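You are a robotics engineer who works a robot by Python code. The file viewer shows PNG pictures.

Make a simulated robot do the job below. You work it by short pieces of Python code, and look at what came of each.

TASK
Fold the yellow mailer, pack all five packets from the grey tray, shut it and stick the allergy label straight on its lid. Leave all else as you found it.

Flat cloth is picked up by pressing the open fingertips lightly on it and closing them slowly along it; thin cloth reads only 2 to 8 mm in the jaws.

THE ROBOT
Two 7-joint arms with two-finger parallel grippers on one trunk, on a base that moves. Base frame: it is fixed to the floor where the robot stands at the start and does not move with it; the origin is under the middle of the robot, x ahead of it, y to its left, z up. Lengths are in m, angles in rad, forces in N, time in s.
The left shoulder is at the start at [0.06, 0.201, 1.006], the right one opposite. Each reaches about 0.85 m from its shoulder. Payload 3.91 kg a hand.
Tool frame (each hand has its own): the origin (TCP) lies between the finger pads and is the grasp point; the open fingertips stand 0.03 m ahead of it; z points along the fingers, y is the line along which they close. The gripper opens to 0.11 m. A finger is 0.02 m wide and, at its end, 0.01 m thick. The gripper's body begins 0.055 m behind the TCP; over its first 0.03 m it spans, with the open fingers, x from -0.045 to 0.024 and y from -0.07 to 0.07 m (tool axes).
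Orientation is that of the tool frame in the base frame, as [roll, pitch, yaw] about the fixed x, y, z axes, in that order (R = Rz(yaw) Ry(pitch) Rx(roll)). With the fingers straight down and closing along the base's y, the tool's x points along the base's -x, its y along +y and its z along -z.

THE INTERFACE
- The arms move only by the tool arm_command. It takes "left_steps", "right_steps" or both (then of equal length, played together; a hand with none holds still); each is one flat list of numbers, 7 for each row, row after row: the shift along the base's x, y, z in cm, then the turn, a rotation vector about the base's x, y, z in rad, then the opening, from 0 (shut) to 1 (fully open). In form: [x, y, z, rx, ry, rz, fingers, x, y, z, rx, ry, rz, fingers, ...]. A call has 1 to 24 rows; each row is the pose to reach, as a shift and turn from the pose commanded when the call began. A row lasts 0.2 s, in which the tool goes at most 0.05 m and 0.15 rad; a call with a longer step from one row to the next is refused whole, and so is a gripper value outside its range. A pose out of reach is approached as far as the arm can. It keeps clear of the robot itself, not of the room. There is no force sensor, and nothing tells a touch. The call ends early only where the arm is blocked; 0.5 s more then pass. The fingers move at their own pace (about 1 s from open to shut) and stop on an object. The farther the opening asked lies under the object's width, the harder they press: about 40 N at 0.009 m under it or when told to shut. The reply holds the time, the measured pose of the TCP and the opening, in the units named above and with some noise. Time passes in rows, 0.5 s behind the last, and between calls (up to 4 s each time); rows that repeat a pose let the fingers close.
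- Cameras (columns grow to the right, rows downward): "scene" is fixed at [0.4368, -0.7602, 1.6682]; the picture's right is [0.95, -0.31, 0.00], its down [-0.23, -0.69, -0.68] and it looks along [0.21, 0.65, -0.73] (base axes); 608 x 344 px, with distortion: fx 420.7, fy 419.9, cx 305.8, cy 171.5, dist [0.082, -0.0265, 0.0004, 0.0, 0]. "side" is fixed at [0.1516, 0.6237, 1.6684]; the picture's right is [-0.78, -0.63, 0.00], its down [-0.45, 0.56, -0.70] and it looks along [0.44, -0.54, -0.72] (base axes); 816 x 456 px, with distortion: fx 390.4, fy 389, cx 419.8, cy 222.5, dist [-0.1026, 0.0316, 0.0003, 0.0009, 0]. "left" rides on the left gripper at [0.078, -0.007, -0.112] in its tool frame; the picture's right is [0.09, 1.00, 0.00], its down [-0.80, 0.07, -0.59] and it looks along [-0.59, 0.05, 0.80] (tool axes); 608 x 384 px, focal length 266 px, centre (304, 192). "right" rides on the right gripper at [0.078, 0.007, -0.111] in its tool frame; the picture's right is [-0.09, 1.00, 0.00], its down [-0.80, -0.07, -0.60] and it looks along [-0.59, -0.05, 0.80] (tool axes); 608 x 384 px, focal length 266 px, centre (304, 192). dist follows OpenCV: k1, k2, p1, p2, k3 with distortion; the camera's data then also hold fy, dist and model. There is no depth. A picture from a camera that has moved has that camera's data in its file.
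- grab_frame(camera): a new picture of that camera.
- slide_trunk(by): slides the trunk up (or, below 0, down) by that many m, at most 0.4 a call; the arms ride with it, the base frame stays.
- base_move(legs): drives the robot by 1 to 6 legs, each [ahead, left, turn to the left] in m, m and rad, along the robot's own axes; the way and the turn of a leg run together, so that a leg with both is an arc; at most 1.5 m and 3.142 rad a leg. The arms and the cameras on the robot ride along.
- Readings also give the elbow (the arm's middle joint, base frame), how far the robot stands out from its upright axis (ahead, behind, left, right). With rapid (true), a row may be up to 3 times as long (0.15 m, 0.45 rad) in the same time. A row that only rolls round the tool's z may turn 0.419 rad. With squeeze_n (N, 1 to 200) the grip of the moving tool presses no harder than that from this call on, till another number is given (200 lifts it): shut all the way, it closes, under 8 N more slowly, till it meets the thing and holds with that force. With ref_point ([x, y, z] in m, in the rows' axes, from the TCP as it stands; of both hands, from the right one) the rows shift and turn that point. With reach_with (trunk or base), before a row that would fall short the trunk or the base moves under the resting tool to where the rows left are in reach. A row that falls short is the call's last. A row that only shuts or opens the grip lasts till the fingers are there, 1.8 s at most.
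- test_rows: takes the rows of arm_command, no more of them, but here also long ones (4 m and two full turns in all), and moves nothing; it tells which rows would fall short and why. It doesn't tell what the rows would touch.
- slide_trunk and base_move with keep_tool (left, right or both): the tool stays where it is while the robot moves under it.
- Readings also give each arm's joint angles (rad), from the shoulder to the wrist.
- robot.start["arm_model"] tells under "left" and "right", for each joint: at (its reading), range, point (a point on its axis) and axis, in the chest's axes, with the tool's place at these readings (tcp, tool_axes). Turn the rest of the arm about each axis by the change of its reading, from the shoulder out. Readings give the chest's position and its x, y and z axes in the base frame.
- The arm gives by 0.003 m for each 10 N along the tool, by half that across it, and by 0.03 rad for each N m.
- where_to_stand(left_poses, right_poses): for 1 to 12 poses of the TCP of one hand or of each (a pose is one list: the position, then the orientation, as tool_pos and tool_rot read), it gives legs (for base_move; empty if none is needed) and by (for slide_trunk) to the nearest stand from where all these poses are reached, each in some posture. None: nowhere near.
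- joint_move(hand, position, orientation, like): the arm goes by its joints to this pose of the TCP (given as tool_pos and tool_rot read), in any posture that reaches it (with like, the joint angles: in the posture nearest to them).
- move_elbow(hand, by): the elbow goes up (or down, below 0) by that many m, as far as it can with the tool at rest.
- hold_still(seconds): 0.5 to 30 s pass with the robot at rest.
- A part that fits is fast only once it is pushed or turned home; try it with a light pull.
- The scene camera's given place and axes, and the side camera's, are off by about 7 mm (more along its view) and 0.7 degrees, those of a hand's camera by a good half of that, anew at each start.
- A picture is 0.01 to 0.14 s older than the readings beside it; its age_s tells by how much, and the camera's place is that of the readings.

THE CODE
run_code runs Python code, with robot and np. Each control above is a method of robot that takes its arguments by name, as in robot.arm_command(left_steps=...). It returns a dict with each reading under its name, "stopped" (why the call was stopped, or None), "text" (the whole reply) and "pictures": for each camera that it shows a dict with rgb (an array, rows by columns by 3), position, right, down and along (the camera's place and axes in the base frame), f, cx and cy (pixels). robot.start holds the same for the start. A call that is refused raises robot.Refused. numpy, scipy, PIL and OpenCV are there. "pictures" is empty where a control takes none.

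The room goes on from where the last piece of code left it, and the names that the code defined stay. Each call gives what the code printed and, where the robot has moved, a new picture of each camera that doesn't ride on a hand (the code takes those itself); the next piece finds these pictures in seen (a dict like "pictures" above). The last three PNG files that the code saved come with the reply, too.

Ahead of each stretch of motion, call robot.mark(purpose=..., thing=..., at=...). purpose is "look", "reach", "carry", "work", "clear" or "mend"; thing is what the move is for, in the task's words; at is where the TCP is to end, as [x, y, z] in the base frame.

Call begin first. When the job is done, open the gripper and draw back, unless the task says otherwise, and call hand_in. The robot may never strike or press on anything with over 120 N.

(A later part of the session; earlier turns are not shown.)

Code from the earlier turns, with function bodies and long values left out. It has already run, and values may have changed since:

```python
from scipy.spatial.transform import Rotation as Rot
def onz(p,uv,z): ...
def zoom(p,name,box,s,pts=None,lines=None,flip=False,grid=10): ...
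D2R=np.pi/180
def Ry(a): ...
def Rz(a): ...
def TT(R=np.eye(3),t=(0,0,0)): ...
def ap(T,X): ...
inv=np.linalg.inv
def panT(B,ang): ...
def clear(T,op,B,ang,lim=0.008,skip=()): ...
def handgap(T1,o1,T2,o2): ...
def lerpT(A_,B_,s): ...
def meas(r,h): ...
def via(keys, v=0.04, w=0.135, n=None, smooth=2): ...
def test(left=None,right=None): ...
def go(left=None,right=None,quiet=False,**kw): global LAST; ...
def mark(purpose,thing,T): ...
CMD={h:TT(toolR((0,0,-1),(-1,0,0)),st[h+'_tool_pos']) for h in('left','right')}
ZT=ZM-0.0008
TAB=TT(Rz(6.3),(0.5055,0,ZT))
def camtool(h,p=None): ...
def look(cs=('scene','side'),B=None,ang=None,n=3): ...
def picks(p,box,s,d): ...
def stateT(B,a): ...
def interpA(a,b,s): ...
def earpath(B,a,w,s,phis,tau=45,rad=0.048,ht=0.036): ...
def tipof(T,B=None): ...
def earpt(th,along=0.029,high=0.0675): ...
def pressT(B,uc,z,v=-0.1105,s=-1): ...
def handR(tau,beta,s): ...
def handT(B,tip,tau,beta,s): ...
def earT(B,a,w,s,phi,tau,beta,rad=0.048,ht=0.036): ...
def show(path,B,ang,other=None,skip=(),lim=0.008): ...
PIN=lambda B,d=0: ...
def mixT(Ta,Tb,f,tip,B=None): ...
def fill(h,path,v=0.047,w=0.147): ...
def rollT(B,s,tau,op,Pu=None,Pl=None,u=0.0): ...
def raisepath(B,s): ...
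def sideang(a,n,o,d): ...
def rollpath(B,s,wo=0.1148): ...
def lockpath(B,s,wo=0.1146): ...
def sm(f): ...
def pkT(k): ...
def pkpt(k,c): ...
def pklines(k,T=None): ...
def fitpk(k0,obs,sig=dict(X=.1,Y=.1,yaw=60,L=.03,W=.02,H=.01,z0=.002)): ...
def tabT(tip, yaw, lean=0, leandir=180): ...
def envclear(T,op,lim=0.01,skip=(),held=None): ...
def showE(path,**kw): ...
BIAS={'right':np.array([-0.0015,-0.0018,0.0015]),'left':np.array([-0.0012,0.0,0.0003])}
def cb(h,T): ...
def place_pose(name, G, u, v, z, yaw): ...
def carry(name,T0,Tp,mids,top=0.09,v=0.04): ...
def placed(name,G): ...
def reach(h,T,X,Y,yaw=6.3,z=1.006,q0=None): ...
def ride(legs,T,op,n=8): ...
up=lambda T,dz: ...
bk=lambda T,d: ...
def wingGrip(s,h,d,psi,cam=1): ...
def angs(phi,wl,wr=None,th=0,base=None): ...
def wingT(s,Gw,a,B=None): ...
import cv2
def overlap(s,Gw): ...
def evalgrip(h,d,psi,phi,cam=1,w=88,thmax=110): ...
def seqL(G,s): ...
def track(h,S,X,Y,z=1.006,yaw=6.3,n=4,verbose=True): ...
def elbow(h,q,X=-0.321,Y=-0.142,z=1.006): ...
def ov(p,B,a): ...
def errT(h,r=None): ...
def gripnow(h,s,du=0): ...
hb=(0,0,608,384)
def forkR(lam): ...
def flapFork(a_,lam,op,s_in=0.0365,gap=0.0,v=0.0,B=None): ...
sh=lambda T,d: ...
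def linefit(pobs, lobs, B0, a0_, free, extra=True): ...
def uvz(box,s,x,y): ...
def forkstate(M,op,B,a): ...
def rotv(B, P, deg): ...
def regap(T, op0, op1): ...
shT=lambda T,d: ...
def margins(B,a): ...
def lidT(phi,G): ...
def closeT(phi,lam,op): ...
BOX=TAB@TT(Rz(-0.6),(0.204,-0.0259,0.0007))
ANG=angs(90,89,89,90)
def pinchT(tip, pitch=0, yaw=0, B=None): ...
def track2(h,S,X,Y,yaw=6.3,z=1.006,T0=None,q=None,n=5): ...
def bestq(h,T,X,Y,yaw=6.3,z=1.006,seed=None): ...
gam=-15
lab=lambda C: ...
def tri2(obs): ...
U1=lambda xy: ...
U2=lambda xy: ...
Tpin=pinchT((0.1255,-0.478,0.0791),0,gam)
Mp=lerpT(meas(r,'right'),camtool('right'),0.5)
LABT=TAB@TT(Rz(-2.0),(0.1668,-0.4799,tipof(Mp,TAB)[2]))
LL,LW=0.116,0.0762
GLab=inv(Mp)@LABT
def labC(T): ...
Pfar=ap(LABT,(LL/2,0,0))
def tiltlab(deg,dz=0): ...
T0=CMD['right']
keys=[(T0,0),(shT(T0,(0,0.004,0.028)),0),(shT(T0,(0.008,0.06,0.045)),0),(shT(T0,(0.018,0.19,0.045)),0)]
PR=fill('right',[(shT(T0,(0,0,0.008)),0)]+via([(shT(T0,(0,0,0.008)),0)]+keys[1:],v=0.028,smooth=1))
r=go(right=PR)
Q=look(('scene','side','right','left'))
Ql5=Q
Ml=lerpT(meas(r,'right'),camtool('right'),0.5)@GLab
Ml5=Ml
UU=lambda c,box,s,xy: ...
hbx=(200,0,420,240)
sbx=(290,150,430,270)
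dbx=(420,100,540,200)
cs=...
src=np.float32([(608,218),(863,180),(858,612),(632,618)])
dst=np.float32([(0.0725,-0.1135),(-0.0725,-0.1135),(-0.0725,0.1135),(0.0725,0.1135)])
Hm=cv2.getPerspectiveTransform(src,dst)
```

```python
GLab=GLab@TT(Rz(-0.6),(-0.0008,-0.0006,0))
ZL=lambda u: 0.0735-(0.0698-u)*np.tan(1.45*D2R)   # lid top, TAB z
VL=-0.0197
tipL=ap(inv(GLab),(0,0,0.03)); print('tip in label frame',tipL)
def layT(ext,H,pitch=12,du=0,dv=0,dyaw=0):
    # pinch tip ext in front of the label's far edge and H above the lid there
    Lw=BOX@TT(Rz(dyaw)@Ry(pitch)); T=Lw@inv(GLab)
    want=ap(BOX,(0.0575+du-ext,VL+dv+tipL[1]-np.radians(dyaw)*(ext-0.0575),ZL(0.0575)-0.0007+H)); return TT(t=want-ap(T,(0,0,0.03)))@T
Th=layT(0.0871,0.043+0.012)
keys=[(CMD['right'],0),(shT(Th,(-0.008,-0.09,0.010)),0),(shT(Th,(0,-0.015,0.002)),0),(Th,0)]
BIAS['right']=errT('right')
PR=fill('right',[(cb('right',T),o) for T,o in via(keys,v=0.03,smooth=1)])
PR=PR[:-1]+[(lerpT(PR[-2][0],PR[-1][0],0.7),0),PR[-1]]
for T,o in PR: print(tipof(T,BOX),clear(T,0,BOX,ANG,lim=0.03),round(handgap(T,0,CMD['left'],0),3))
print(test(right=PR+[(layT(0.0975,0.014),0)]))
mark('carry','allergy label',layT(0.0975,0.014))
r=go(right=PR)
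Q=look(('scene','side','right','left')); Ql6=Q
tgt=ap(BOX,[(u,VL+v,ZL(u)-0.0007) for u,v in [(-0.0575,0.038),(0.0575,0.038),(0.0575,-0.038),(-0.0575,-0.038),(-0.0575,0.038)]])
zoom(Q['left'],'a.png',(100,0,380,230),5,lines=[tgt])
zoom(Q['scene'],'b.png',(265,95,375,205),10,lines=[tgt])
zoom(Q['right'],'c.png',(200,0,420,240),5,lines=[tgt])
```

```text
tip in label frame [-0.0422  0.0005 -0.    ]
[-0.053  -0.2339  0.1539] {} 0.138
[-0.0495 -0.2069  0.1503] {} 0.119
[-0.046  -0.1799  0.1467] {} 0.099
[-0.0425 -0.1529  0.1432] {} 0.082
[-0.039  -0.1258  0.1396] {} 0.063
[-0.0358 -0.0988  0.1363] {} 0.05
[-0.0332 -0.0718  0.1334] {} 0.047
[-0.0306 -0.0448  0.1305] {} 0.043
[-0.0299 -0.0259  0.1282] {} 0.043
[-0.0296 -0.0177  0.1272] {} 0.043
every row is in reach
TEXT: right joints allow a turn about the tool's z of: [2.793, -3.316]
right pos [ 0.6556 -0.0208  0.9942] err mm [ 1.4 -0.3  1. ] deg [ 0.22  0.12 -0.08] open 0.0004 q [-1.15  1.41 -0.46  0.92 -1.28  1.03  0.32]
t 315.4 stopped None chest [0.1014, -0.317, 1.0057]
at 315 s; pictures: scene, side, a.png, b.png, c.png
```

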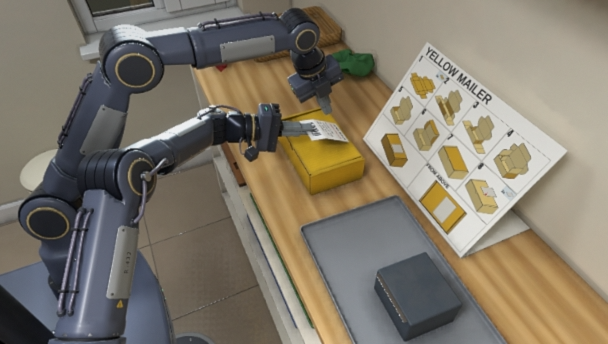

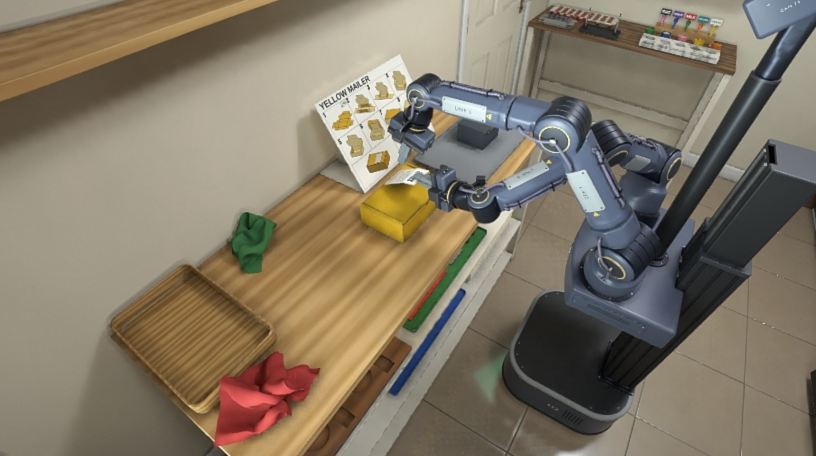

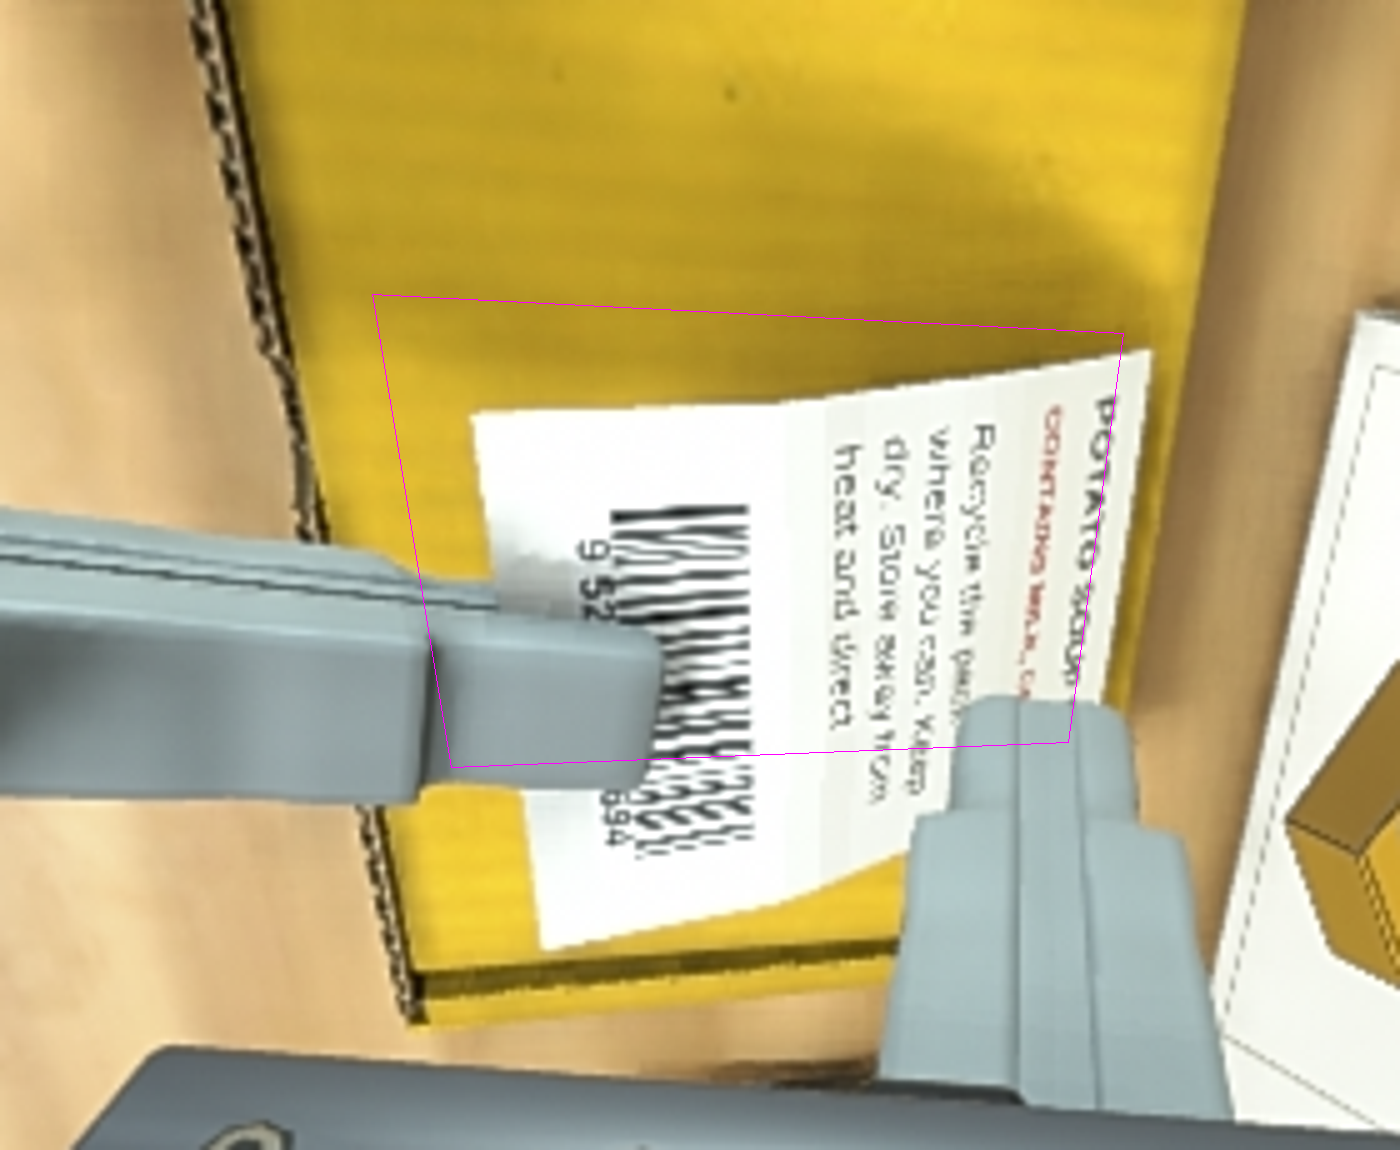

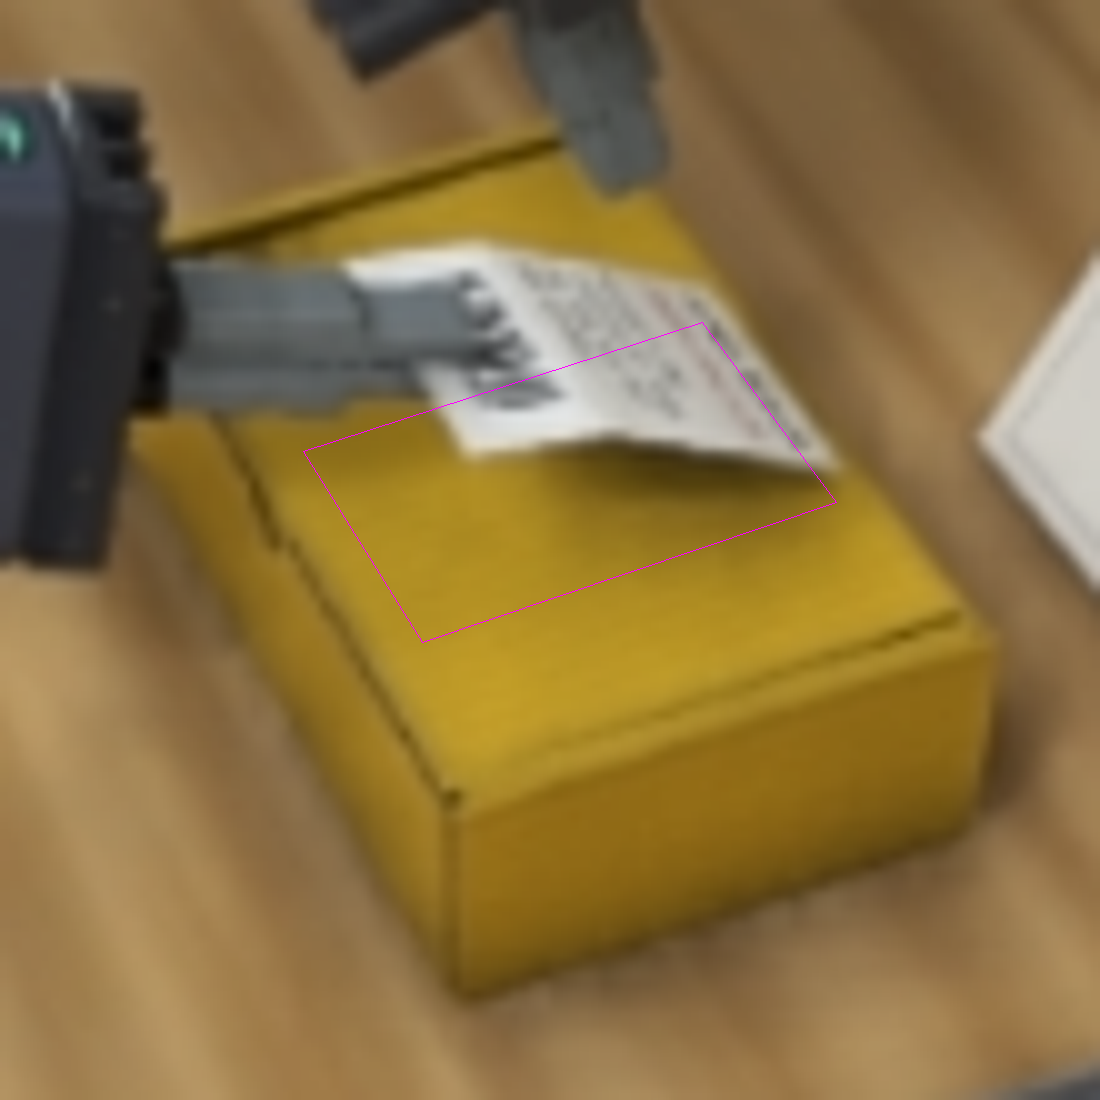

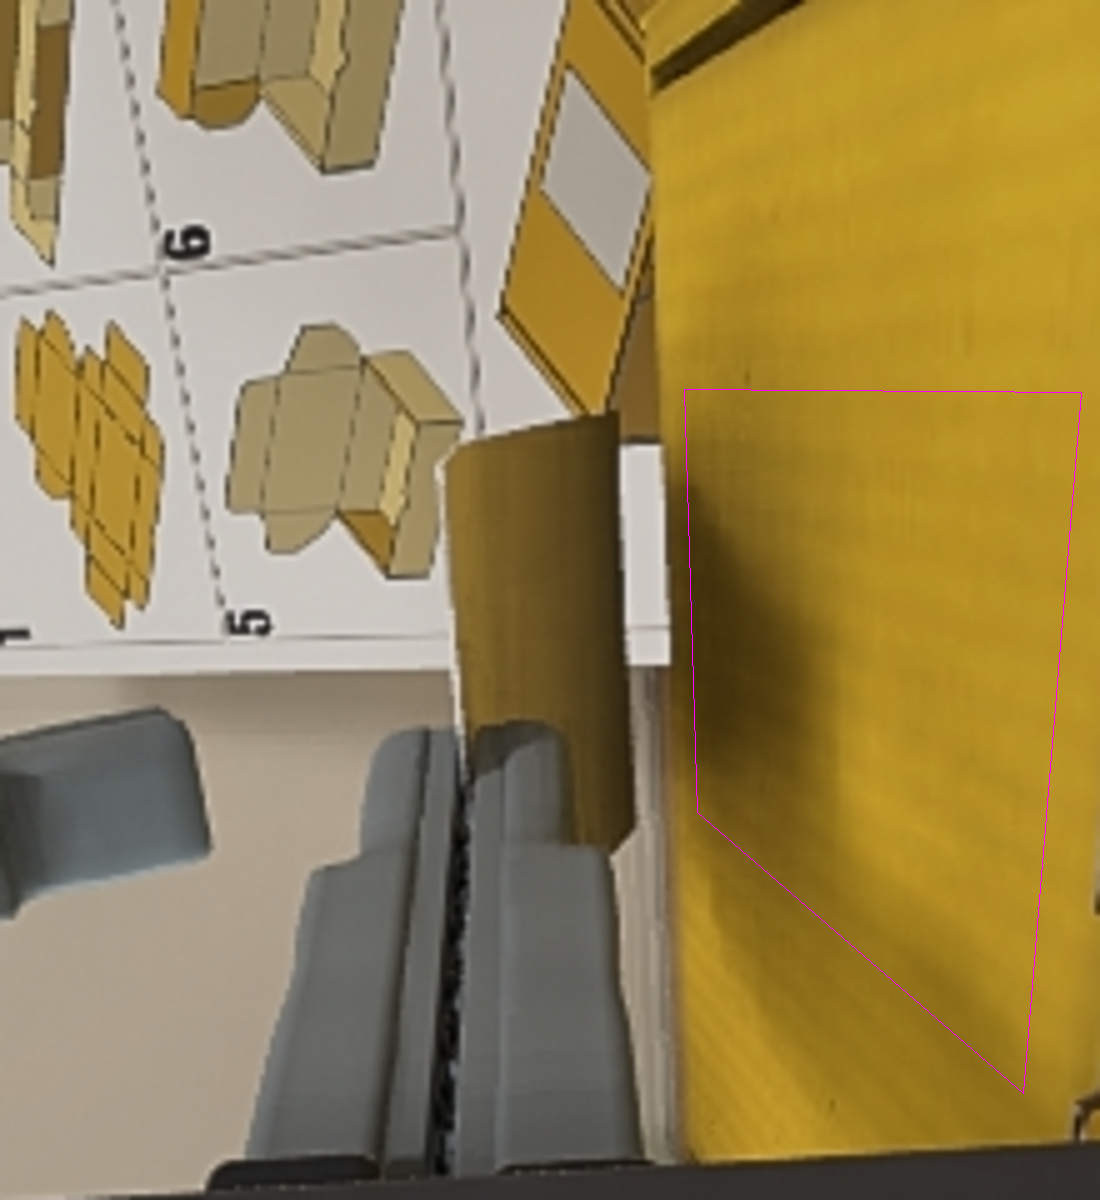

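```python
UU=lambda c,box,s,xy: (Ql6[c],picks(Ql6[c],box,s,{'a':xy})[0][2])
lbx=(100,0,380,230); sbx=(265,95,375,205)
pl=Ql6['left']; U_=lambda xy: UU('left',lbx,5,xy)[1]
pobs=picks(Ql6['scene'],sbx,10,{'oBR':(998,640),('base',0.0725,-0.1135):(970,828),('base',-0.0725,-0.1135):(465,1003),('lid',0.144,-0.1045):(958,617)})
pobs+=picks(pl,lbx,5,{'oFR':(411,1024)})
lobs=[(pl,'front',(-0.143,-0.1,0),(-0.143,0.1,0),U_(xy)) for xy in [(205,10),(262,310),(385,900)]]
lobs+=[(pl,'lid',(0.1425,-0.1,-0.0005),(0.1425,0.1,-0.0005),U_(xy)) for xy in [(1245,10),(1133,690)]]
lobs+=[(pl,'outR',(-0.07,-0.185,-0.0008),(0.07,-0.185,-0.0008),U_(xy)) for xy in [(450,1022),(880,985)]]
B2,A2=linefit(pobs,lobs,BOX,angs(91.4,89,89,90),['back','front'])
cs={'farR':[UU('right',hbx,5,(617,410)),UU('scene',sbx,10,(840,470))],
    'farL':[UU('right',hbx,5,(636,826)),UU('scene',sbx,10,(705,287)),UU('left',lbx,5,(1152,350))],
    'nearR':[UU('right',hbx,5,(436,468)),UU('scene',sbx,10,(468,458)),UU('left',lbx,5,(543,950))],
    'nearL':[UU('scene',sbx,10,(340,260)),UU('left',lbx,5,(472,412))]}
for n,o in cs.items():
    X,e=tri2(o); print(n,e,'box',ap(inv(B2)@TAB,X).round(4))
# left camera alone, at the known heights
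zf,zn=0.0855,0.1315
for n,xy,z in [('farL',(1152,350),zf),('far edge',(1104,695),zf),('nearL',(472,412),zn),('nearR',(543,950),zn)]:
    print(n,ap(inv(B2),onz(pl,U_(xy),ZT+z)).round(4))
```

```text
pose [ 0.2052 -0.0263  0.0001] [ 0.1 -0.2 -1.1] {'back': 92.1, 'front': 89.0} flap 0.067
[0.5 0.1 0.6 0.5 0.2] [ 0.2 -0.3  0.1 -0.3  0.4 -0.4  0.4]
farR [np.float64(1.3), np.float64(0.4)] box [ 0.0582 -0.055   0.084 ]
farL [np.float64(0.5), np.float64(0.1), np.float64(0.4)] box [0.0566 0.0199 0.0852]
nearR [np.float64(3.0), np.float64(0.7), np.float64(1.0)] box [-0.0446 -0.0568  0.1293]
nearL [np.float64(0.4), np.float64(2.2)] box [-0.0454  0.0189  0.1303]
farL [0.0567 0.0196 0.0852]
far edge [ 0.0578 -0.0405  0.0852]
nearL [-0.0443  0.0189  0.1316]
nearR [-0.0438 -0.0552  0.1317]
at 315 s; pictures: none, as the robot has not moved
```

```python
Pf=ap(B2,(0.0574,-0.0182,0.0846))
Rc=Rot.from_rotvec(B2[:3,2]*(-0.8*D2R)+B2[:3,0]*(-0.6*D2R)).as_matrix()
C=TT(t=B2[:3,:3]@np.array([0.0,-0.0015,0]))@TT(Rc,Pf-Rc@Pf)
T0=C@CMD['right']
BOX=TAB@TT(Rz(-1.1),(0.2052,-0.0263,0.0007)); ANG.update(back=92.0,front=89.0); ANG=angs(91.4,89,89,90)
def lay(ext,H): return TT(t=BOX[:3,:3]@np.array([-(ext-0.0871),0,H-0.0547]))@T0
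st=[(0.0871,0.051),(0.0871,0.047),(0.0871,0.0445),(0.0875,0.0425),(0.0897,0.039),(0.0922,0.034),(0.0946,0.027),(0.0965,0.020),(0.0975,0.015),(0.0978,0.0125)]
PR=[(lay(*s_),0.0) for s_ in st]
b=errT('right')
for T,o in PR[-3:]: print(tipof(TT(t=b)@T,BOX),clear(TT(t=b)@T,0.0004,BOX,ANG,lim=0.012))
print(test(right=PR))
mark('carry','allergy label',PR[-1][0])
r=go(right=PR)
Q=look(('scene','side','right','left')); Ql7=Q
tgt=ap(BOX,[(u,VL+v,ZL(u)-0.0007) for u,v in [(-0.0575,0.038),(0.0575,0.038),(0.0575,-0.038),(-0.0575,-0.038),(-0.0575,0.038)]])
zoom(Q['left'],'a.png',lbx,5,lines=[tgt])
zoom(Q['scene'],'b.png',sbx,10,lines=[tgt])
zoom(Q['right'],'c.png',(200,0,420,240),5)
```

```text
[-0.0389 -0.0177  0.0927] {}
[-0.0399 -0.0177  0.0877] {'fin+:front': 8.3, 'tip+:lid': 9.0, 'fin+:lid': 10.8, 'fin+:tuck': 11.3}
[-0.0402 -0.0177  0.0852] {'tip+:front': 10.3, 'fin+:front': 5.8, 'tip+:lid': 6.5, 'fin+:lid': 8.4, 'fin+:tuck': 8.8}
every row is in reach
TEXT: right joints allow a turn about the tool's z of: [2.618, -3.316]
right pos [ 0.6444 -0.0204  0.9505] err mm [ 0.8  0.4 -0.4] deg [ 0.19 -0.16  0.28] open 0.0004 q [-1.17  1.48 -0.47  0.95 -1.29  1.04  0.41]
t 317.6 stopped None chest [0.1013, -0.317, 1.0057]
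at 318 s; pictures: scene, side, a.png, b.png, c.png
```

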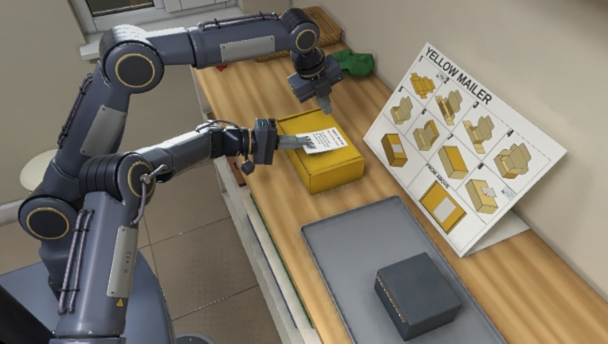

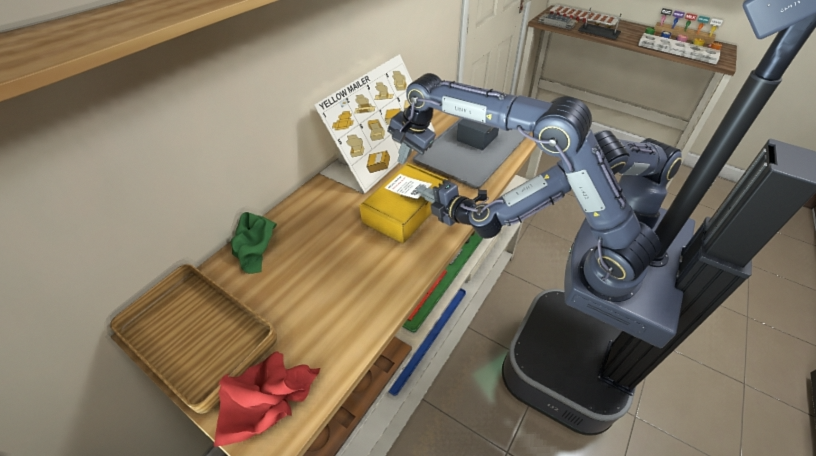

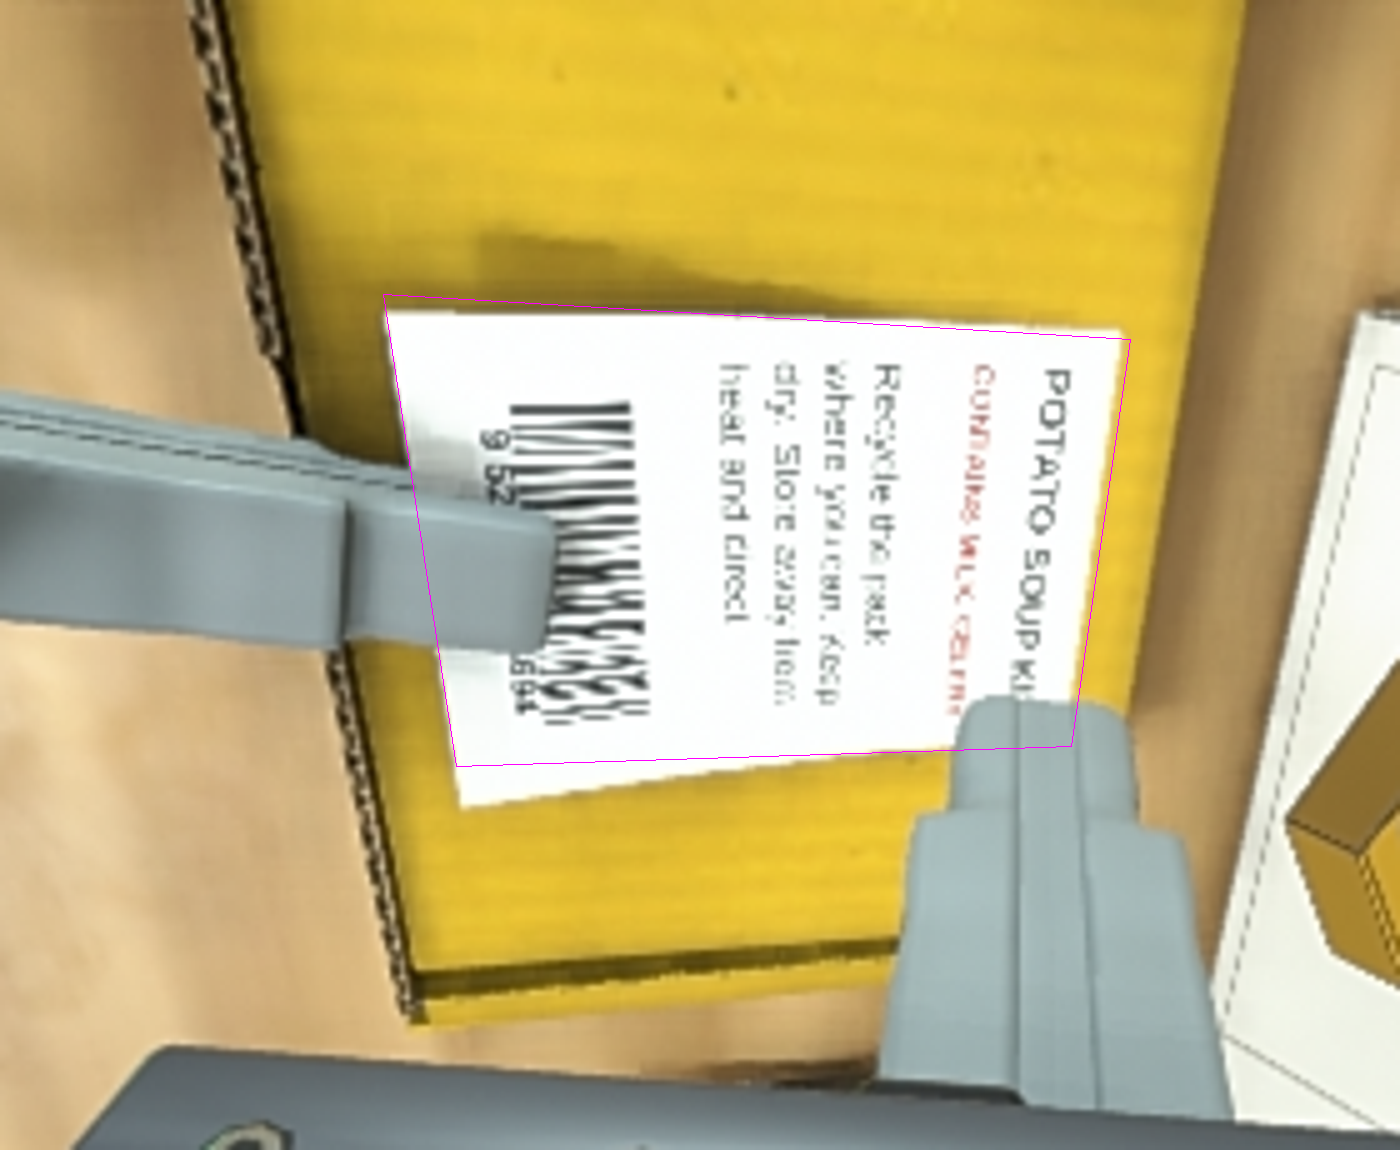

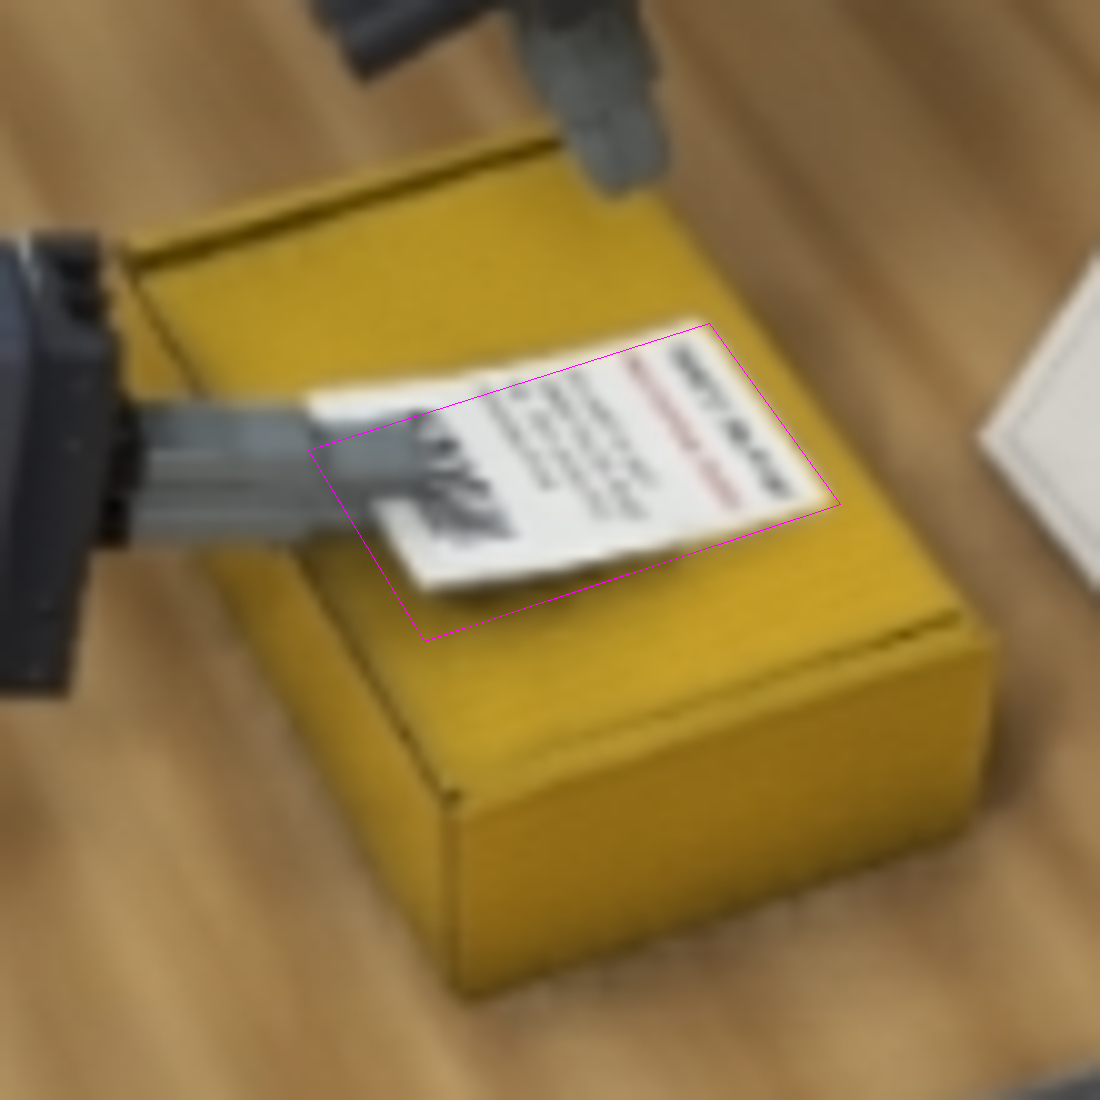

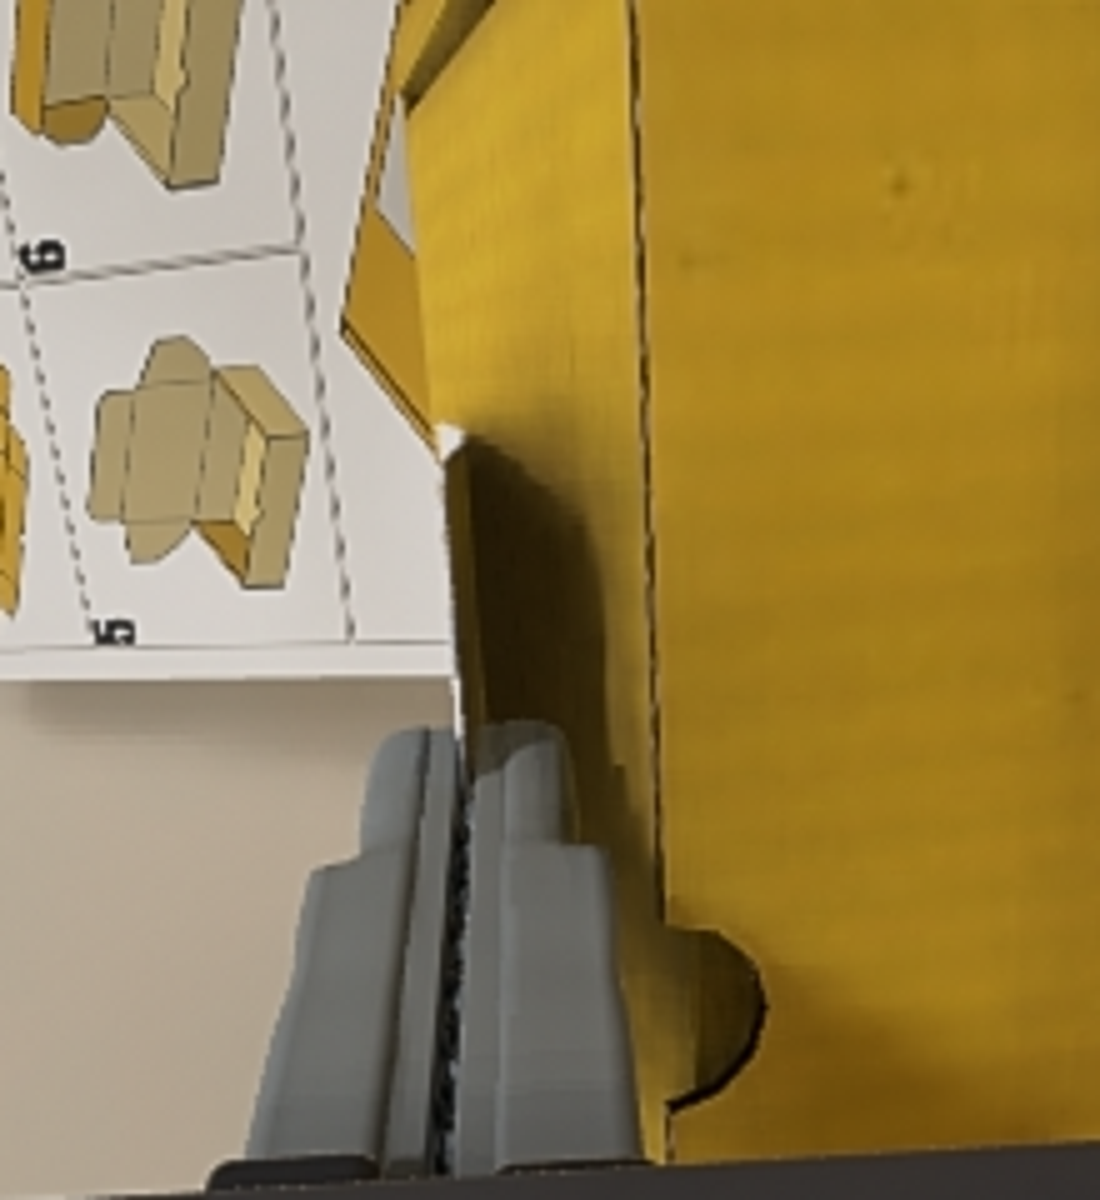

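```python
def wipeT(u,v,press,lean=12):
    # contact edge of the front finger at (u,v) of the box; press = depth commanded under the lid's top
    T=tabT((0,0,0),90-1.1,lean,180-1.1)
    Pc=ap(T,(0,-0.0075,0.03)); want=ap(BOX,(u,v,ZL(u)-0.0007+0.0003-press)); return TT(t=want-Pc)@T
BIAS['left']=np.array([-0.0015,0.002,0.0])
print(errT('left'))
Tp_=wipeT(0.050,VL,0.0022)
PL=via([(CMD['left'],0),(cb('left',wipeT(0.048,VL,-0.045,14)),0),(cb('left',wipeT(0.05,VL,-0.012)),0)],v=0.03,smooth=1)+[(cb('left',wipeT(0.05,VL,p_)),0) for p_ in (-0.004,0.0,0.0022)]
for T,o in PL: print(tipof(T,BOX),round(handgap(T,0,CMD['right'],0),3))
print(test(left=PL))
mark('work','allergy label',Tp_)
r=go(left=PL)
print('contact edge',ap(inv(BOX)@meas(r,'left'),(0,-0.0075,0.03)))
Q=look(('scene','side','right','left'))
zoom(Q['left'],'a.png',hb,2.5,lines=[tgt])
zoom(Q['right'],'c.png',(200,0,420,240),5)
```

```text
[-0.0021  0.004  -0.0011]
[ 0.0322 -0.0191  0.1471] 0.079
[ 0.0471 -0.0208  0.1299] 0.082
[ 0.0568 -0.0218  0.1094] 0.084
[ 0.0586 -0.0218  0.0862] 0.069
[ 0.0586 -0.0218  0.0782] 0.062
[ 0.0586 -0.0218  0.0742] 0.058
[ 0.0586 -0.0218  0.072 ] 0.056
every row is in reach
TEXT: left joints allow a turn about the tool's z of: [1.571, -0.175]
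left pos [ 0.7632 -0.0174  0.9629] err mm [-3.3  3.2  1.6] deg [0.04 0.17 0.14] open 0.0001 q [-0.05  0.98  0.02  0.69 -0.39  1.29 -1.5 ]
t 319.9 stopped None chest [0.1, -0.3173, 1.0067]
contact edge [ 0.0482 -0.0183  0.072 ]
at 320 s; pictures: scene, side, a.png, c.png
```

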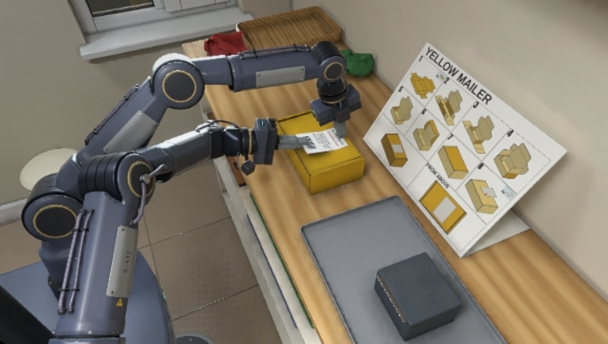

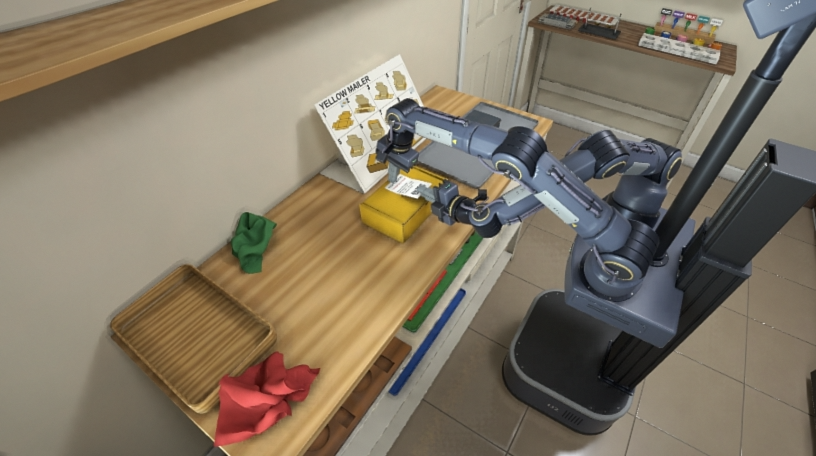

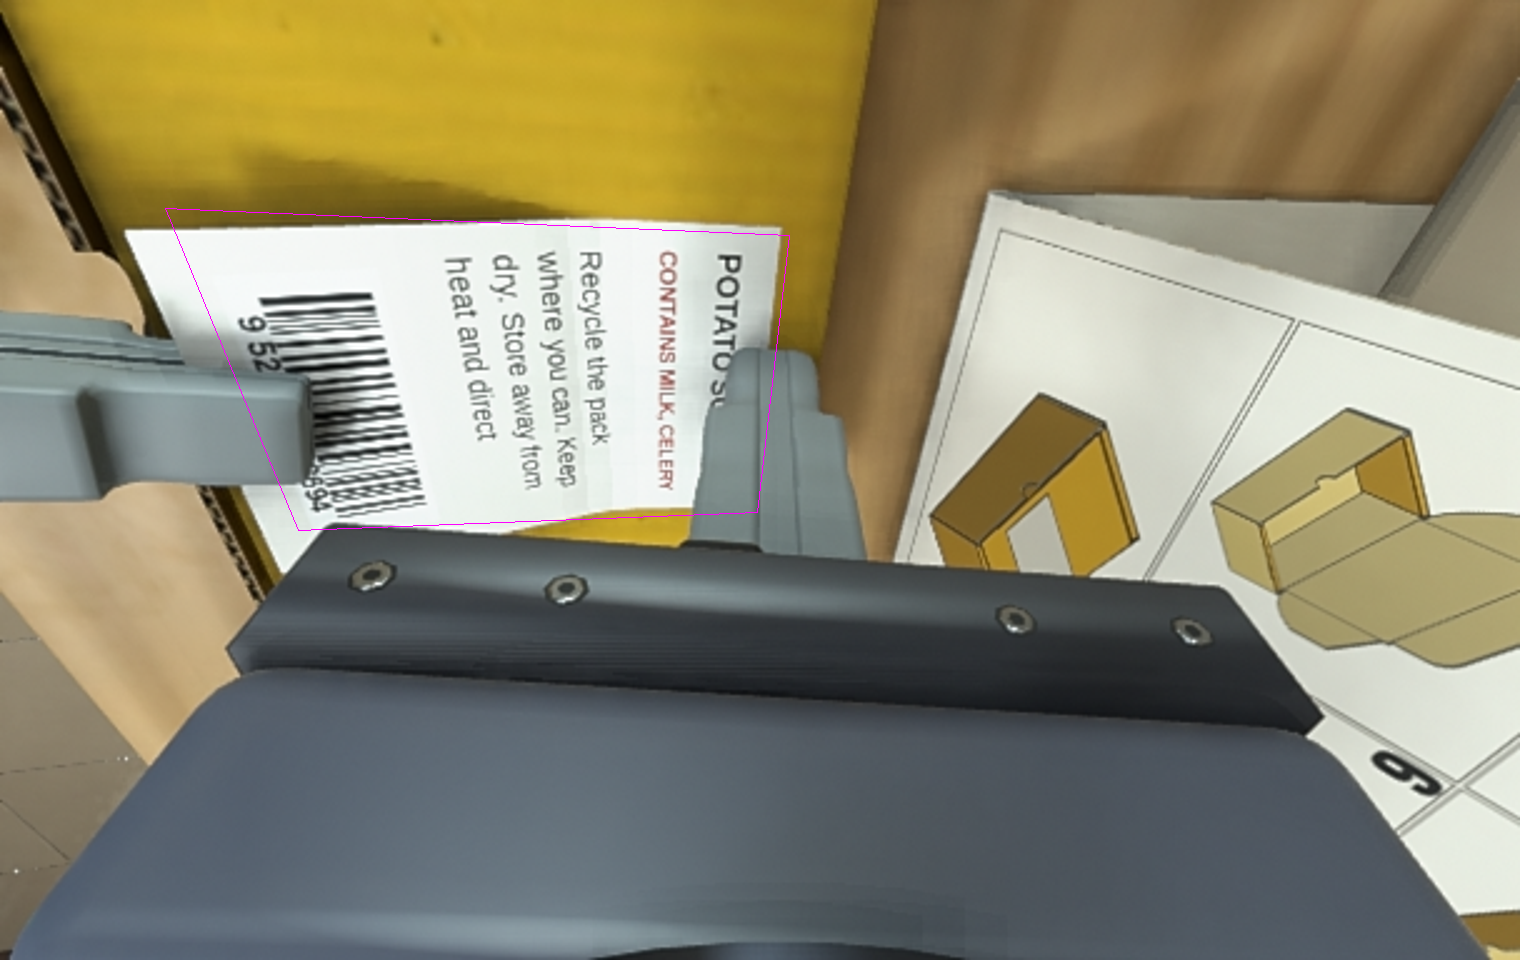

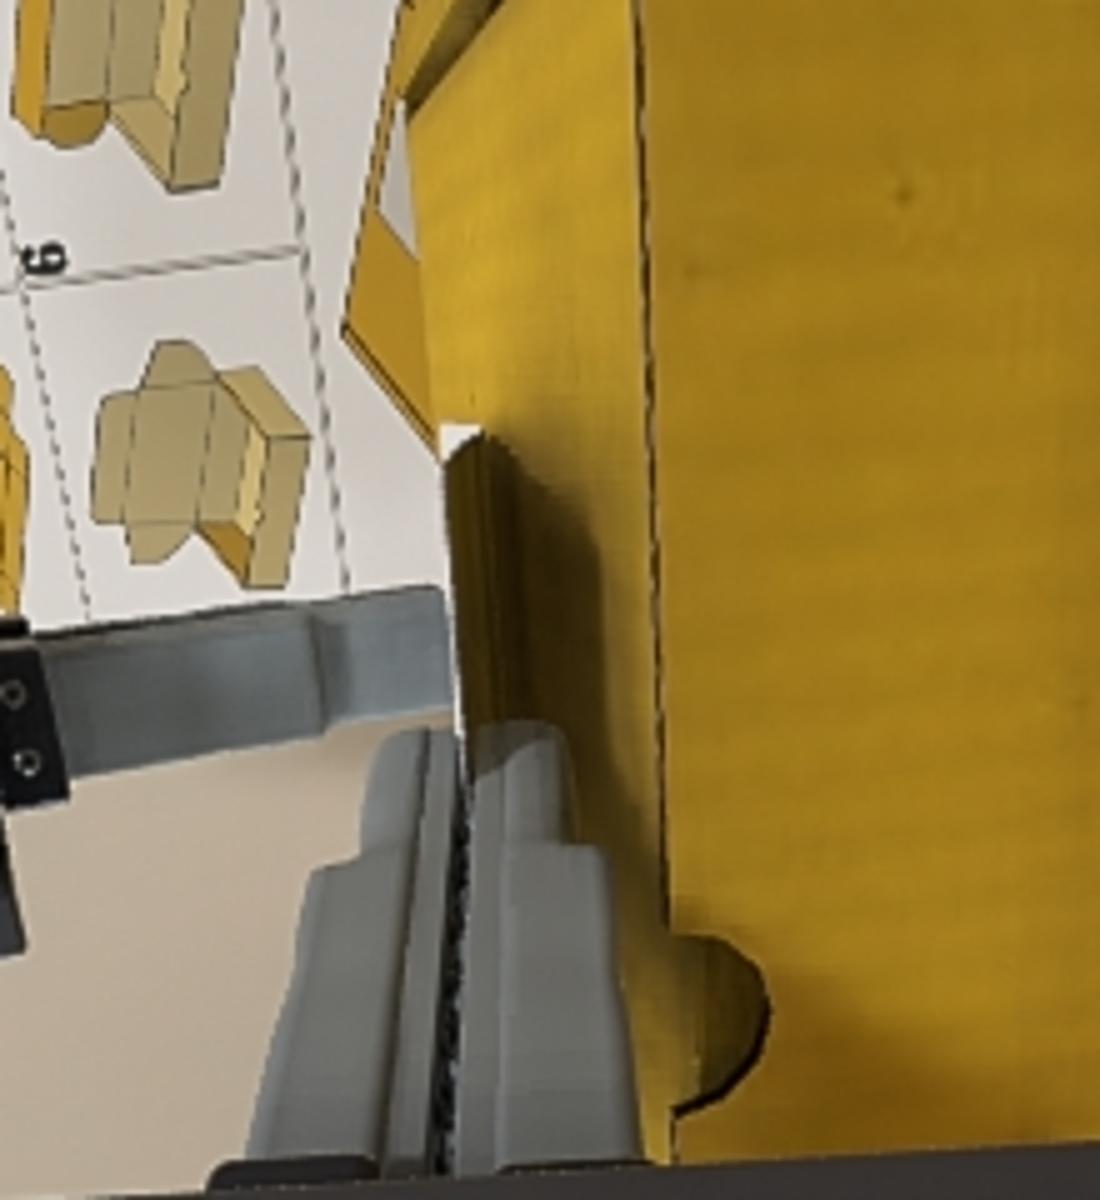

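```python
T0=CMD['right']; b=errT('right'); print(b)
shB=lambda T,d: TT(t=BOX[:3,:3]@np.array(d))@T
T1=shB(T0,(0,0,0.002))
tip0=tipof(TT(t=b)@T0,BOX); print(tip0)
to=lambda tip: shB(T0,np.array(tip)-tip0)
PR=[(T1,0.008),(shB(T1,(-0.010,0,0.002)),0.008),(shB(T1,(-0.024,0,0.004)),0.008),(to((-0.083,-0.021,0.085)),0.004),(to((-0.087,-0.026,0.068)),0.0),(to((-0.083,-0.028,0.056)),0.0),(to((-0.0785,-0.028,0.055)),0.0)]
for T,o in PR: print(tipof(TT(t=b)@T,BOX),clear(TT(t=b)@T,o,BOX,ANG,lim=0.008))
print(test(right=PR))
mark('clear','allergy label',PR[3][0])
r=go(right=PR[:4])
Q=look(('scene','side','right','left'))
zoom(Q['left'],'a.png',hb,2.5,lines=[tgt])
zoom(Q['right'],'c.png',(200,0,420,240),5)
```

```text
[ 0.0009 -0.0008  0.001 ]
[-0.0405 -0.0183  0.086 ]
[-0.0405 -0.0183  0.088 ] {'fin+:front': 4.6, 'tip+:lid': 5.5, 'fin+:lid': 7.6, 'fin+:tuck': 7.6}
[-0.0505 -0.0183  0.09  ] {'tip+:lid': 7.8}
[-0.0645 -0.0183  0.092 ] {}
[-0.083 -0.021  0.085] {}
[-0.087 -0.026  0.068] {}
[-0.083 -0.028  0.056] {'tip-:front': 6.9}
[-0.0785 -0.028   0.055 ] {'tip+:front': 4.8, 'tip-:front': 2.9, 'tip-:lid': 5.6, 'tip+:tuck': 6.0, 'tip-:tuck': 3.8}
every row is in reach
TEXT: right joints allow a turn about the tool's z of: [2.443, -3.491]
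right pos [ 0.6016 -0.0276  0.9506] err mm [ 0.1 -0.2  0.7] deg [0.21 0.01 0.22] open 0.0067 q [-1.06  1.38 -0.08  1.1  -1.64  1.28  0.52]
t 322.2 stopped None chest [0.0998, -0.3175, 1.0065]
at 322 s; pictures: scene, side, a.png, c.png
```

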